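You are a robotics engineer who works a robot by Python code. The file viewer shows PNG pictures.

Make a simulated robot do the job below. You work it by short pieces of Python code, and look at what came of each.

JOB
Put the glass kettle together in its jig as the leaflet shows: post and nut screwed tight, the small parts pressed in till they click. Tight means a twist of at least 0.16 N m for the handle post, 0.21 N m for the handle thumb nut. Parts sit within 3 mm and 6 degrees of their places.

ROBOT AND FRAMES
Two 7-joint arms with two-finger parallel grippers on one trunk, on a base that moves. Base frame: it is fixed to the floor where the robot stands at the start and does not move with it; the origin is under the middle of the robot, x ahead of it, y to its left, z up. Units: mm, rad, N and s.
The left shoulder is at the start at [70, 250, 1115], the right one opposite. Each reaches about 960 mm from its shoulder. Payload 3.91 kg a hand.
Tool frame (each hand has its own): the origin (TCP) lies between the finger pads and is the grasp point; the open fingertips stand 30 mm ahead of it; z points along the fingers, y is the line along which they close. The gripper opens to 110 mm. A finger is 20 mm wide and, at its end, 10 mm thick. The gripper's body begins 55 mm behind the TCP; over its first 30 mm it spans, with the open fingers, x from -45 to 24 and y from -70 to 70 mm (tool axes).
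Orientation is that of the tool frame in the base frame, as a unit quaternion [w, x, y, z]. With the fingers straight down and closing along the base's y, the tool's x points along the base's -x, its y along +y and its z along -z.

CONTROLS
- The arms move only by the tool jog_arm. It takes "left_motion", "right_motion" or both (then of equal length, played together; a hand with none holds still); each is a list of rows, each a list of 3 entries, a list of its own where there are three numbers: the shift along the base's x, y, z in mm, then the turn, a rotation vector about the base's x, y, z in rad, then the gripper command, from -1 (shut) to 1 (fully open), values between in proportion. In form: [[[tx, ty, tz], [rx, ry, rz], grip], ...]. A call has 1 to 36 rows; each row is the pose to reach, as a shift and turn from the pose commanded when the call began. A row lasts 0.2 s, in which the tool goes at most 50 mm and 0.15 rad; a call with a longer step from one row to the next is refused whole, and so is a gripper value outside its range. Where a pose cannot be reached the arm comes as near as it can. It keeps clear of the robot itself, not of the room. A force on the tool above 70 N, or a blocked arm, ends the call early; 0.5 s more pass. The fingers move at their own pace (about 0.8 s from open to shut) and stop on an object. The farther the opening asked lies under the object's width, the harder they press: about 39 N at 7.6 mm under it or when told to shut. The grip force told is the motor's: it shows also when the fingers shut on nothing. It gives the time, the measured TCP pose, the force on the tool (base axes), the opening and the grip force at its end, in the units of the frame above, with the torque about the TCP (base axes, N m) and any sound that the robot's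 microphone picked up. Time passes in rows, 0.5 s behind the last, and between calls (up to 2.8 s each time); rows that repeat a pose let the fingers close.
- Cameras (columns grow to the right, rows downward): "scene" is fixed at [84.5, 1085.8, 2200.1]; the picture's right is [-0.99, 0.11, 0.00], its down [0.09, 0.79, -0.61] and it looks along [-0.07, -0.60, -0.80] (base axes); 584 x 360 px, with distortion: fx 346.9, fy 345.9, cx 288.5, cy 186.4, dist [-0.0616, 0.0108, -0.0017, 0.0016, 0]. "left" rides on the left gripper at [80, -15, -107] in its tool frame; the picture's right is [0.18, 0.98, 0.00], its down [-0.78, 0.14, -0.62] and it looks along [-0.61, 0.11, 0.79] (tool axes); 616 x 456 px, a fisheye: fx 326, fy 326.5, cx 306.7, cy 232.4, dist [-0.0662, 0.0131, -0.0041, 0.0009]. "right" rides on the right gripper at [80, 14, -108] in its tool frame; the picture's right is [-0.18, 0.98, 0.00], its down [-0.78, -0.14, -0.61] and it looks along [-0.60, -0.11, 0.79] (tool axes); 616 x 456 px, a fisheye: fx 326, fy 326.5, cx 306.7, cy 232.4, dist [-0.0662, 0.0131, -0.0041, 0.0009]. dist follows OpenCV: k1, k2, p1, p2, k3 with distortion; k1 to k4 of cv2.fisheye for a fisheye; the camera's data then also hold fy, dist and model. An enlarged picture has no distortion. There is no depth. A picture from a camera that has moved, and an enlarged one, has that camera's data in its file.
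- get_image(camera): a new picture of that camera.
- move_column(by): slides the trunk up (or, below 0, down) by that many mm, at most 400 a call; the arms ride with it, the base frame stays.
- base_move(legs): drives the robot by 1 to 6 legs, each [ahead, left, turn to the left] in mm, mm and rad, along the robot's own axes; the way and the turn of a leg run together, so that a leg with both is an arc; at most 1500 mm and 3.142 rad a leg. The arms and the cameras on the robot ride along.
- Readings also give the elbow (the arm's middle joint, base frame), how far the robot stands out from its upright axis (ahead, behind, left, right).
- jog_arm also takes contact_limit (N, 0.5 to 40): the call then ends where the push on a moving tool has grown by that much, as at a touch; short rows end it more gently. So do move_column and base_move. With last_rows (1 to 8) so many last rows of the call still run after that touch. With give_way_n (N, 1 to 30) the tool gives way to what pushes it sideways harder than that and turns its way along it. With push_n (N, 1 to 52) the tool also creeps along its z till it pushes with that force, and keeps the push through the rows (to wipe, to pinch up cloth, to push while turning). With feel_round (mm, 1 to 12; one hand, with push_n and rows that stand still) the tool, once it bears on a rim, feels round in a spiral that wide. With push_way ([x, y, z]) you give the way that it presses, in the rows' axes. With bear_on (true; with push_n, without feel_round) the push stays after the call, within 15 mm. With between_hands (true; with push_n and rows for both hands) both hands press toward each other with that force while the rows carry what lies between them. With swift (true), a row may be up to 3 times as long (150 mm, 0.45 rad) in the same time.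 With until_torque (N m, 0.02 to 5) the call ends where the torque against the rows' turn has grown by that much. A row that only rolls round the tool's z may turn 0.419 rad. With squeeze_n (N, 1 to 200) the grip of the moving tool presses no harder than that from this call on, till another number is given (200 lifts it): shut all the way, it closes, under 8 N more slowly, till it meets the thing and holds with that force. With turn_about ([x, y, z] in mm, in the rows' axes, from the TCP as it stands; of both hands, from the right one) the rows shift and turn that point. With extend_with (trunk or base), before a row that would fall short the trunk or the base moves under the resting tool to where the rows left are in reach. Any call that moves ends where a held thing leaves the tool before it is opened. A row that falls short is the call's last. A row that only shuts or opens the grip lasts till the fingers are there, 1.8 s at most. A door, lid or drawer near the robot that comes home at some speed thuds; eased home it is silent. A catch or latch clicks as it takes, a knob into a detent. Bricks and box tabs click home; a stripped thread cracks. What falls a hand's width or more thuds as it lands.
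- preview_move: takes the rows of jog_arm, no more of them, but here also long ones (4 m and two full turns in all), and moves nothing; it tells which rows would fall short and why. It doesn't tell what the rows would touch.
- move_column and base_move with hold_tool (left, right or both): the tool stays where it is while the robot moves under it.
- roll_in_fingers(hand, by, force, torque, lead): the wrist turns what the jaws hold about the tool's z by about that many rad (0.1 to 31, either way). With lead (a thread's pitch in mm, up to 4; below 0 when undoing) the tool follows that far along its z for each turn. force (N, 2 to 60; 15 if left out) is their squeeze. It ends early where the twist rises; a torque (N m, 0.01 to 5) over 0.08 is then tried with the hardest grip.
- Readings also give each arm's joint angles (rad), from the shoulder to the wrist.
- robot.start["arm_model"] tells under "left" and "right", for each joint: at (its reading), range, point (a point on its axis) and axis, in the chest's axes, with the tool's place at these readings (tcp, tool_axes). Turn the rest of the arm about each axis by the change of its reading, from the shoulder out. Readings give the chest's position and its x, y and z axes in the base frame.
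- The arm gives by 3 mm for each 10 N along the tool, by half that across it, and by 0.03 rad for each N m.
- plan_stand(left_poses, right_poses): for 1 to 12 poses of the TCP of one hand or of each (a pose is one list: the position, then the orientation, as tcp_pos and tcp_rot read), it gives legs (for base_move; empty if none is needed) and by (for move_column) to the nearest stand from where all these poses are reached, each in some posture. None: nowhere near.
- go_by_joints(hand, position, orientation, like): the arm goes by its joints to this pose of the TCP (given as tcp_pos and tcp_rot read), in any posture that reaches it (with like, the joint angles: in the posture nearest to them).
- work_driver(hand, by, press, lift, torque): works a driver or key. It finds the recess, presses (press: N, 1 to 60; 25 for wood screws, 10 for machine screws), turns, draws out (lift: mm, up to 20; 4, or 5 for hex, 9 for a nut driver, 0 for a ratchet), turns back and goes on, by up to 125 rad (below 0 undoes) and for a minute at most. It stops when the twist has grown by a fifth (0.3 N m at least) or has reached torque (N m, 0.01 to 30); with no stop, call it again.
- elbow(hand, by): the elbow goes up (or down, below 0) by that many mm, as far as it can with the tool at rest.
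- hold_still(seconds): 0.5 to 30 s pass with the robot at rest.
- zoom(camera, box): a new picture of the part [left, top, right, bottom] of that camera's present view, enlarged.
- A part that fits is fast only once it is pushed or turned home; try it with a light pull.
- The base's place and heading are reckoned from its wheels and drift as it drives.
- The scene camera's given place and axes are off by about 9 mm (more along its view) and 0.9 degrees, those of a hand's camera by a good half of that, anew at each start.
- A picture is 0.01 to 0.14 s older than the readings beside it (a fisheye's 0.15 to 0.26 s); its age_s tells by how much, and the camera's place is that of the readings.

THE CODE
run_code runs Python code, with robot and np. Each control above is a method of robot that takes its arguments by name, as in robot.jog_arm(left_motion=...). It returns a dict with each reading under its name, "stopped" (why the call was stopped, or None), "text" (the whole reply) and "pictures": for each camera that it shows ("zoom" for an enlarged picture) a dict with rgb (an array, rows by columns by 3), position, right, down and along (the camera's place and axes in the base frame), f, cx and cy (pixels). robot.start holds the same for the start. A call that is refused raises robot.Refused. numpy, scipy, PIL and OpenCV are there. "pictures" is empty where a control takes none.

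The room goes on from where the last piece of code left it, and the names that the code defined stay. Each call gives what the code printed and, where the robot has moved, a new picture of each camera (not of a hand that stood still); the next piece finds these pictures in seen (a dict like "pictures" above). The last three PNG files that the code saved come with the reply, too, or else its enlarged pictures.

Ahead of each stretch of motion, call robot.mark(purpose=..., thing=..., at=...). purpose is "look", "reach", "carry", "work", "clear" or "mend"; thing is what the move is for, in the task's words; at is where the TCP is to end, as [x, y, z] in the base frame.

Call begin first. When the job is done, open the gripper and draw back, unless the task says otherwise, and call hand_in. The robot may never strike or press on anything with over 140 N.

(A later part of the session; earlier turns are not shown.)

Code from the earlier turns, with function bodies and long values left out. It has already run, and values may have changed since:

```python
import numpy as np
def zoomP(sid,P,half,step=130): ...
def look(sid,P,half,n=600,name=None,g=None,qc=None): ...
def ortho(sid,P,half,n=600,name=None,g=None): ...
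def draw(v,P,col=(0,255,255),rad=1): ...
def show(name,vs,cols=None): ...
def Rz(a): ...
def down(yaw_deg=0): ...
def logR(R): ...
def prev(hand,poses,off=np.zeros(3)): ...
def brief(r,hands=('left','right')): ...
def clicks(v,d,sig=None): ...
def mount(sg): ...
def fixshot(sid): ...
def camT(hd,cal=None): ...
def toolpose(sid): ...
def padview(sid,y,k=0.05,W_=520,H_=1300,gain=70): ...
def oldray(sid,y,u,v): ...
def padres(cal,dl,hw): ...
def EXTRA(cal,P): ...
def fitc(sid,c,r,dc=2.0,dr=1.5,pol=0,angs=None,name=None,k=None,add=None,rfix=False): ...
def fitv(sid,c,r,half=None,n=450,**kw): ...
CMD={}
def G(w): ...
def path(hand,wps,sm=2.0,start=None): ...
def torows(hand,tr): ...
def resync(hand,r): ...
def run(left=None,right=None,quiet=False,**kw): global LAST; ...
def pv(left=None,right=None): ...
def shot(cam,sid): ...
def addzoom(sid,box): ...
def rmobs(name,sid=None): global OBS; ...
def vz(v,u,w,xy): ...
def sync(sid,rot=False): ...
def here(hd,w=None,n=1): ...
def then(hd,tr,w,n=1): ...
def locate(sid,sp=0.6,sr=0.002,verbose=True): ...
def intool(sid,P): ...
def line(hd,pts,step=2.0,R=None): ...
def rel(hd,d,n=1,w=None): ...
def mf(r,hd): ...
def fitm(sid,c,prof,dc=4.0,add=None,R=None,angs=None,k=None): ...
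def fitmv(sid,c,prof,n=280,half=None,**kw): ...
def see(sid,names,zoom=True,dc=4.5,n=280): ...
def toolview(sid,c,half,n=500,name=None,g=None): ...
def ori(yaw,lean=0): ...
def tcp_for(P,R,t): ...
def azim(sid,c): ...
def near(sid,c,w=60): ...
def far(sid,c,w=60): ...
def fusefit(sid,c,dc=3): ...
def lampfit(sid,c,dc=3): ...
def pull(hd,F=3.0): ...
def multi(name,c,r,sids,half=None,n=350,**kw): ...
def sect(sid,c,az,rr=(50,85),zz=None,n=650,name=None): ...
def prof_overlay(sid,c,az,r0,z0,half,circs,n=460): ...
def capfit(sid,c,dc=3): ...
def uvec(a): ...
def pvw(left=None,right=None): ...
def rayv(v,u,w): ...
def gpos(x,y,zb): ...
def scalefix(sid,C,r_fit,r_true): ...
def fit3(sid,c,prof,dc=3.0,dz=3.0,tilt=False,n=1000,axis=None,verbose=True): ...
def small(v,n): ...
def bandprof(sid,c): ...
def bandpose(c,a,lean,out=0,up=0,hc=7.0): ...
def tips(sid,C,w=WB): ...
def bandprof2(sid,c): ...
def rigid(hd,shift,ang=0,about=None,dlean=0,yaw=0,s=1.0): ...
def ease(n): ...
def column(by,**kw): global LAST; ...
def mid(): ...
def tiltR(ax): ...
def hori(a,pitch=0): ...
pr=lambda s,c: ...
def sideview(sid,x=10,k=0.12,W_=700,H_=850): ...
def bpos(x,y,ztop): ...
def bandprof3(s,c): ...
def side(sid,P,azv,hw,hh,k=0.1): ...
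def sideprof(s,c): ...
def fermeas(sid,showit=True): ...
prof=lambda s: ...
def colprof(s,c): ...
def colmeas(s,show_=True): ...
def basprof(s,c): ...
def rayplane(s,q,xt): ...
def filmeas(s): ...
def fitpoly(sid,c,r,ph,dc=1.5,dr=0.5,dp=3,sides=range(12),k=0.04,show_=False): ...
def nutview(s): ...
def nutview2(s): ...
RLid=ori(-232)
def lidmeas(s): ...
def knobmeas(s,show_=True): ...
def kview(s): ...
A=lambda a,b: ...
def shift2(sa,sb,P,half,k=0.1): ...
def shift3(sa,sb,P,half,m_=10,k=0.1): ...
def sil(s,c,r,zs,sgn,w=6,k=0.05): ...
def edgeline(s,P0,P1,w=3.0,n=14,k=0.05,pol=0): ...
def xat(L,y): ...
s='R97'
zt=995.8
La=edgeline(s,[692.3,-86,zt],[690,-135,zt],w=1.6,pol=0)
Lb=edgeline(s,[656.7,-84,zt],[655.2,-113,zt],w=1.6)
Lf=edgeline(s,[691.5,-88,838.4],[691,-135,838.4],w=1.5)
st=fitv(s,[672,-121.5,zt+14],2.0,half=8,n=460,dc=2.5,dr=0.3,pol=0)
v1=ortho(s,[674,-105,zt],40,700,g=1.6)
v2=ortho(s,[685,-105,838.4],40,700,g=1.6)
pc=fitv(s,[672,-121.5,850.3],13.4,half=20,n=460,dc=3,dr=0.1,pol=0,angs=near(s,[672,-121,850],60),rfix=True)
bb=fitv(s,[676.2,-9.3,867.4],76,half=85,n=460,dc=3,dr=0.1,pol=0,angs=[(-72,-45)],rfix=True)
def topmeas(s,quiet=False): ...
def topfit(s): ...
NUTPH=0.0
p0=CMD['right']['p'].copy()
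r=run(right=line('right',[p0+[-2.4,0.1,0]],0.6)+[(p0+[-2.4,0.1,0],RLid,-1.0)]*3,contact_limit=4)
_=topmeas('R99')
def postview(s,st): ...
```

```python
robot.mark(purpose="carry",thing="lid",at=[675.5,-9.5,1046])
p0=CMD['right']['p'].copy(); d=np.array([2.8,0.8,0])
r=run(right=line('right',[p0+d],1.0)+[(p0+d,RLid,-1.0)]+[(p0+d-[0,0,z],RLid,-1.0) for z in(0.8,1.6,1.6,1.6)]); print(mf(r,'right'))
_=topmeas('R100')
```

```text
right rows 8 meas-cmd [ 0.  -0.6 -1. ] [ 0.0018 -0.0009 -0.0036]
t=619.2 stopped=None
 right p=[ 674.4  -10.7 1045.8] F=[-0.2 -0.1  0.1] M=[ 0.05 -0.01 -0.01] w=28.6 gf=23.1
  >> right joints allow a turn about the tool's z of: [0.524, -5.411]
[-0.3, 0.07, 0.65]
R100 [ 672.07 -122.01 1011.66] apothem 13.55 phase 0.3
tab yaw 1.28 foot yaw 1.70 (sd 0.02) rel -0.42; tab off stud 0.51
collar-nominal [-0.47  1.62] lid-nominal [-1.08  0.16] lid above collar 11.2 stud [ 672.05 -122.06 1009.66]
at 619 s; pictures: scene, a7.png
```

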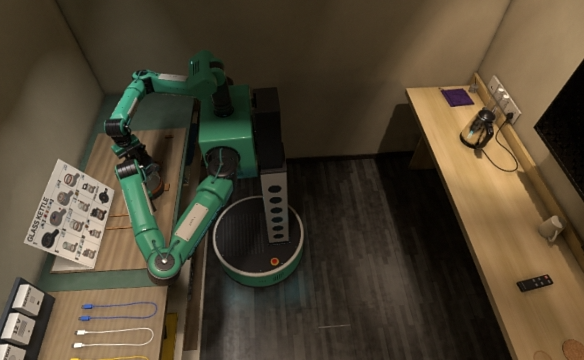

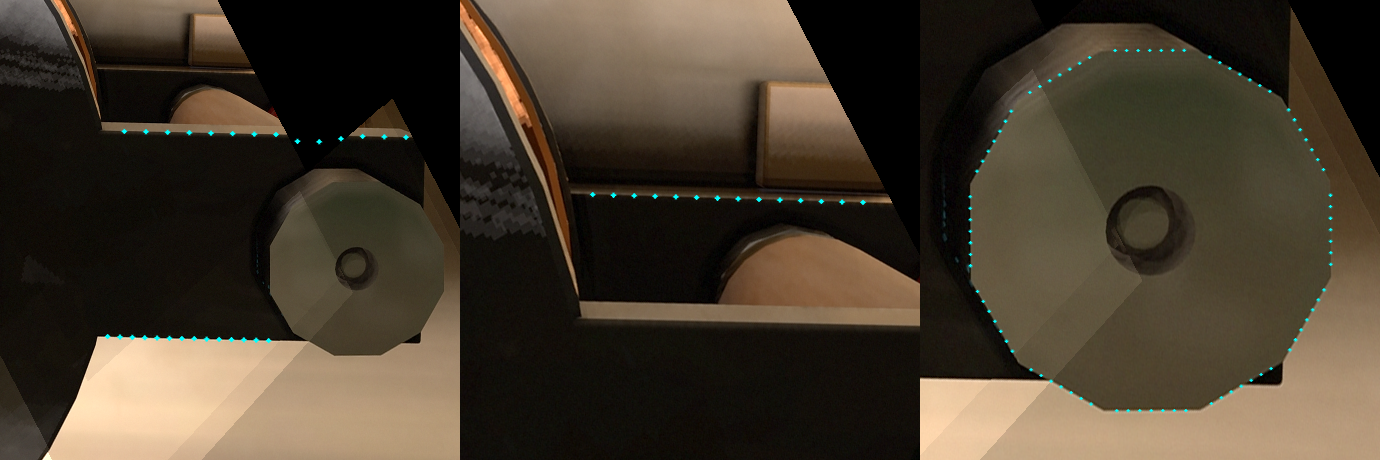

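```python
zoomP('R100',[680,-118,846],14)
ims=[]
for s,st in(('R97',[672.21,-122.13,1009.86]),('R98',[672.4,-122.5,1010.14]),('R100',[672.05,-122.06,1009.66])):
    v=ortho(s,[st[0]+10,st[1]+2,st[2]-159.5],11,660,g=2.0); ims.append(v['im'][120:480])
show('a7',[np.vstack(ims[0:3:2]),np.vstack([ims[1],ims[2]])])
v=fitpoly('R47',[671.3,-121.3,850.3],13.2,8,dc=1.5,dr=0.4,dp=12,sides=[6,7,8,9,10,11])
Lf=edgeline('R47',[690.6,-90,838.4],[687.6,-160,838.4],w=2); print(xat(Lf,-121))
w=ortho('R47',[671.3,-121.3,838.4],45,460,g=1.6); draw(w,Lf[0],rad=2)
show('a8',[v,w])
```

```text
R47 [ 670.85 -120.07  850.3 ] apothem 13.88 phase 18.9
(np.float64(689.0652500118064), np.float64(1.8559200248291947), 0.022307962971342844)
at 619 s; pictures: a7.png, a8.png
```

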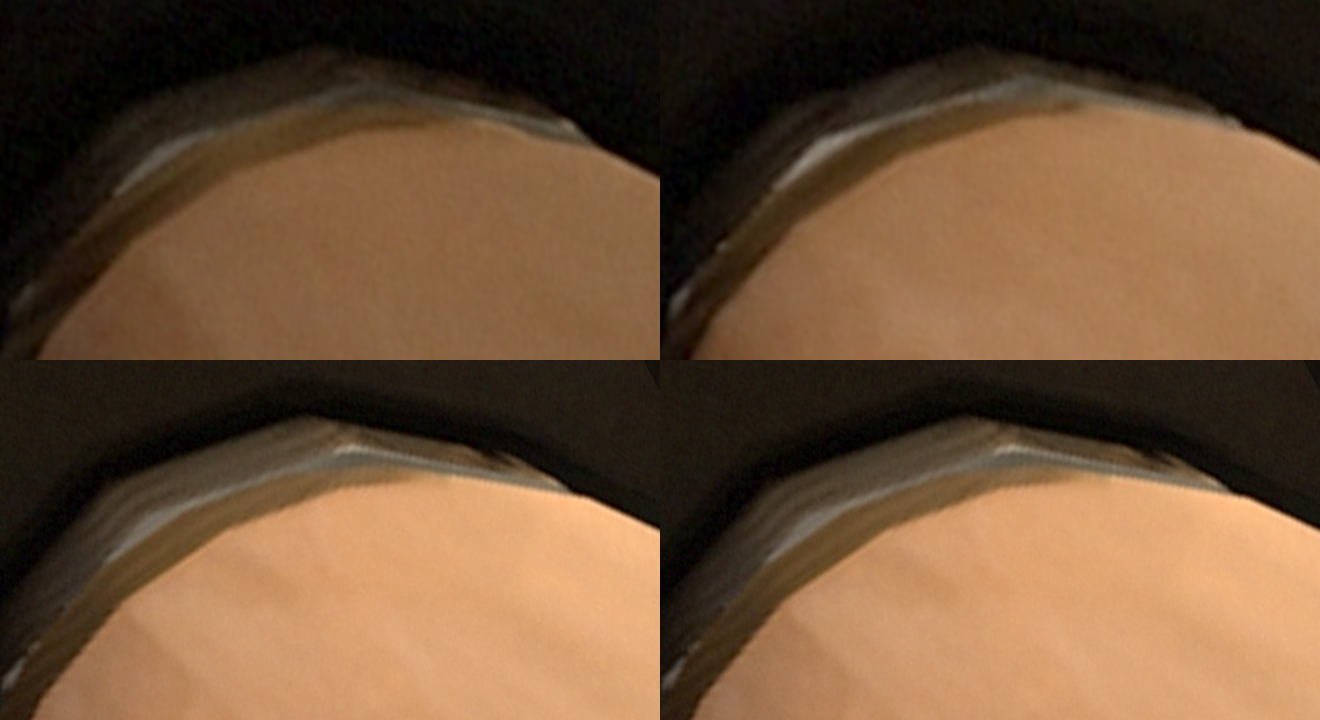

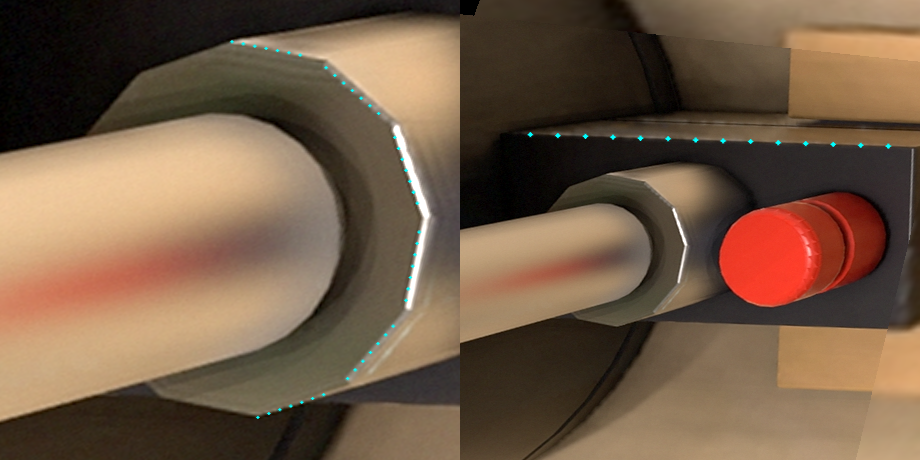

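```python
vs=[]
for s,st,yf in(('R97',[672.21,-122.13,1009.86],1.57),('R98',[672.4,-122.5,1010.14],1.79),('R100',[672.05,-122.06,1009.66],1.70)):
    v=fitpoly(s,[st[0]+0.4,st[1]+0.3,st[2]-159.5-11.6],13.6,19,dc=1.2,dr=0.05,dp=3,sides=[-1,0,1]); vs.append(v); 
    v=fitpoly(s,[st[0]+0.4,st[1]+0.3,st[2]-159.5],13.4,19,dc=1.2,dr=0.05,dp=3,sides=[-1,0,1]); vs.append(v); print('   foot yaw',yf)
show('a7',vs[0::2]+vs[1::2],3)
```

```text
R97 [ 671.27 -123.37  838.76] apothem 13.60 phase 17.3
R97 [ 672.7  -121.81  850.36] apothem 13.42 phase 17.7
   foot yaw 1.57
R98 [ 671.85 -123.73  839.04] apothem 13.59 phase 17.7
R98 [ 673.1  -122.21  850.64] apothem 13.40 phase 17.7
   foot yaw 1.79
R100 [ 672.2  -121.74  838.56] apothem 13.59 phase 19.6
R100 [ 673.39 -120.27  850.16] apothem 13.38 phase 19.9
   foot yaw 1.7
at 619 s; pictures: a7.png
```

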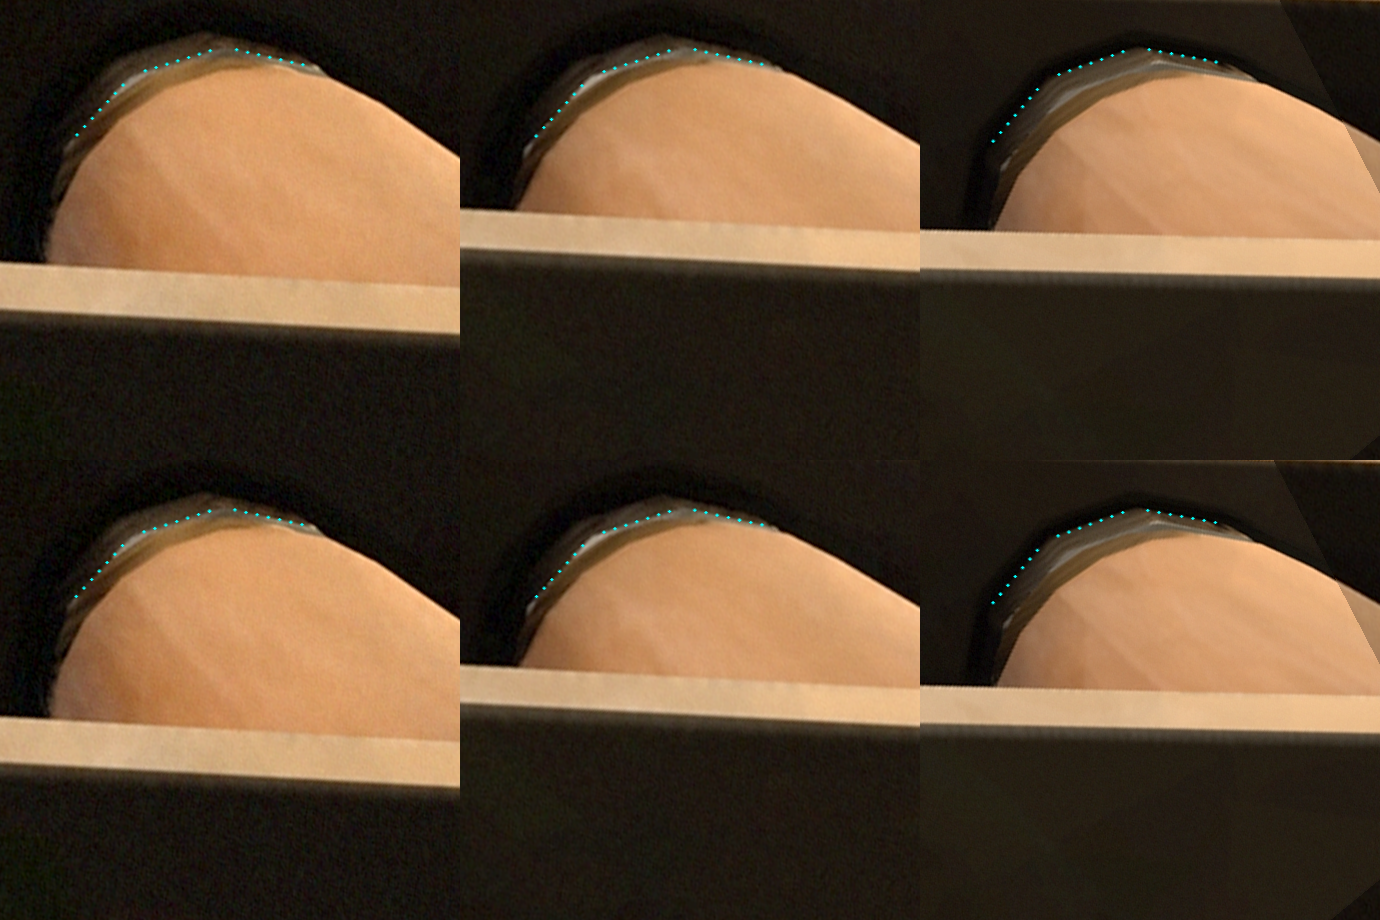

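```python
robot.mark(purpose="clear",thing="wooden knob",at=[760,-250,1110])
r=run(right=here('right',48),squeeze_n=200)
p0=CMD['right']['p'].copy()
rr=path('right',[(p0+[0,0,42],None,52,14),([760,-250,1110],ori(-250),90,42)])
if pv(right=rr):
    r=run(right=rr)
    s='R101'; shot('right',s); zoomP(s,[676,-40,920],170); shot('left','L56'); zoomP('L56',[676,-9,850],100); zoomP('L56',[678,-9,980],90); shot('scene','S9'); zoomP('S9',[676,-40,920],170)
    show('a7',[look(s,[676,-50,915],150,700,g=1.2),look('L56',[676,0,900],150,700)])
    show('a8',[look('S9',[700,-80,880],330,800)])
```

```text
right rows 1 meas-cmd [ 0.2  0.8 -2.3] [ 0.0009  0.0018 -0.0036]
t=619.8 stopped=None
 right p=[ 674.6   -9.3 1044.5] F=[ 0.1 -0.3  0.4] M=[-0.02  0.   -0.01] w=47.7 gf=0.0
  >> right joints allow a turn about the tool's z of: [0.524, -5.411]
preview 12 rows: every row is in reach
right rows 12 meas-cmd [ 1.5  2.  -1.1] [ 0.0011  0.0016 -0.0037]
t=623.5 stopped=None
 right p=[ 761.5 -248.  1108.9] F=[ 0. -1.  0.] M=[0.   0.02 0.01] w=89.9 gf=0.1
  >> right joints allow a turn about the tool's z of: [0.873, -5.061]
at 624 s; pictures: scene, right, a7.png, a8.png
```

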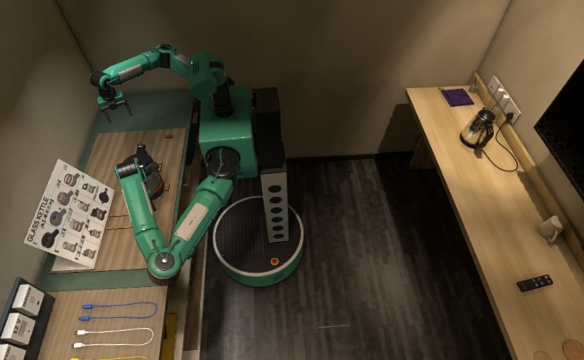

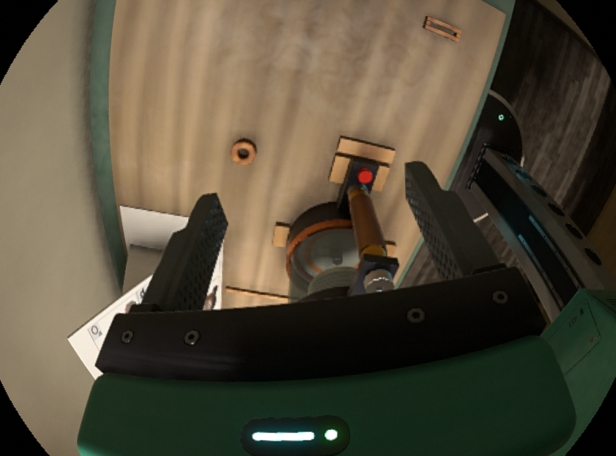

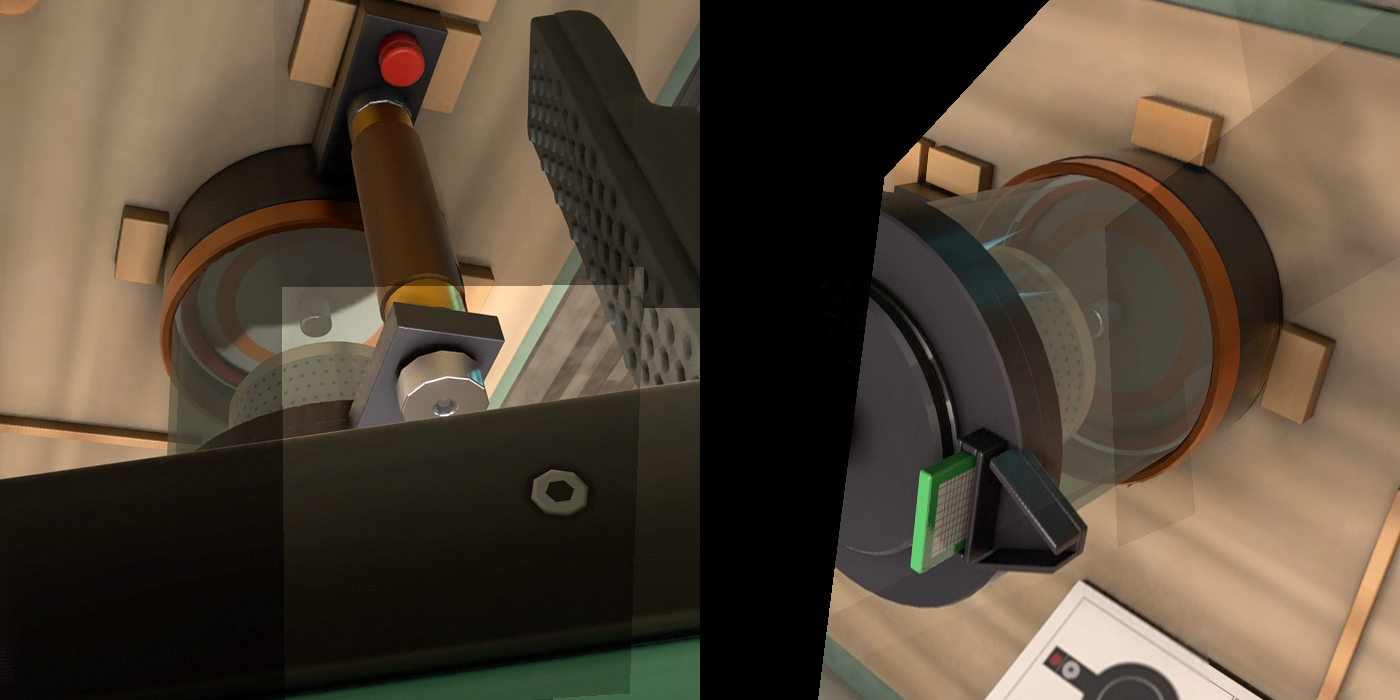

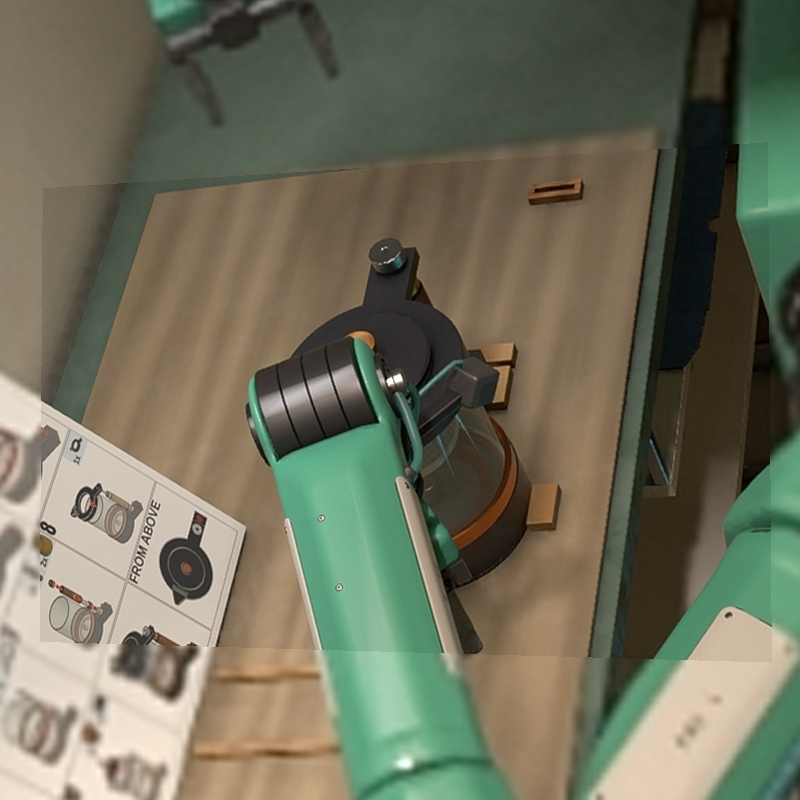

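Request:
hand_in()

```text
Handed in.
```

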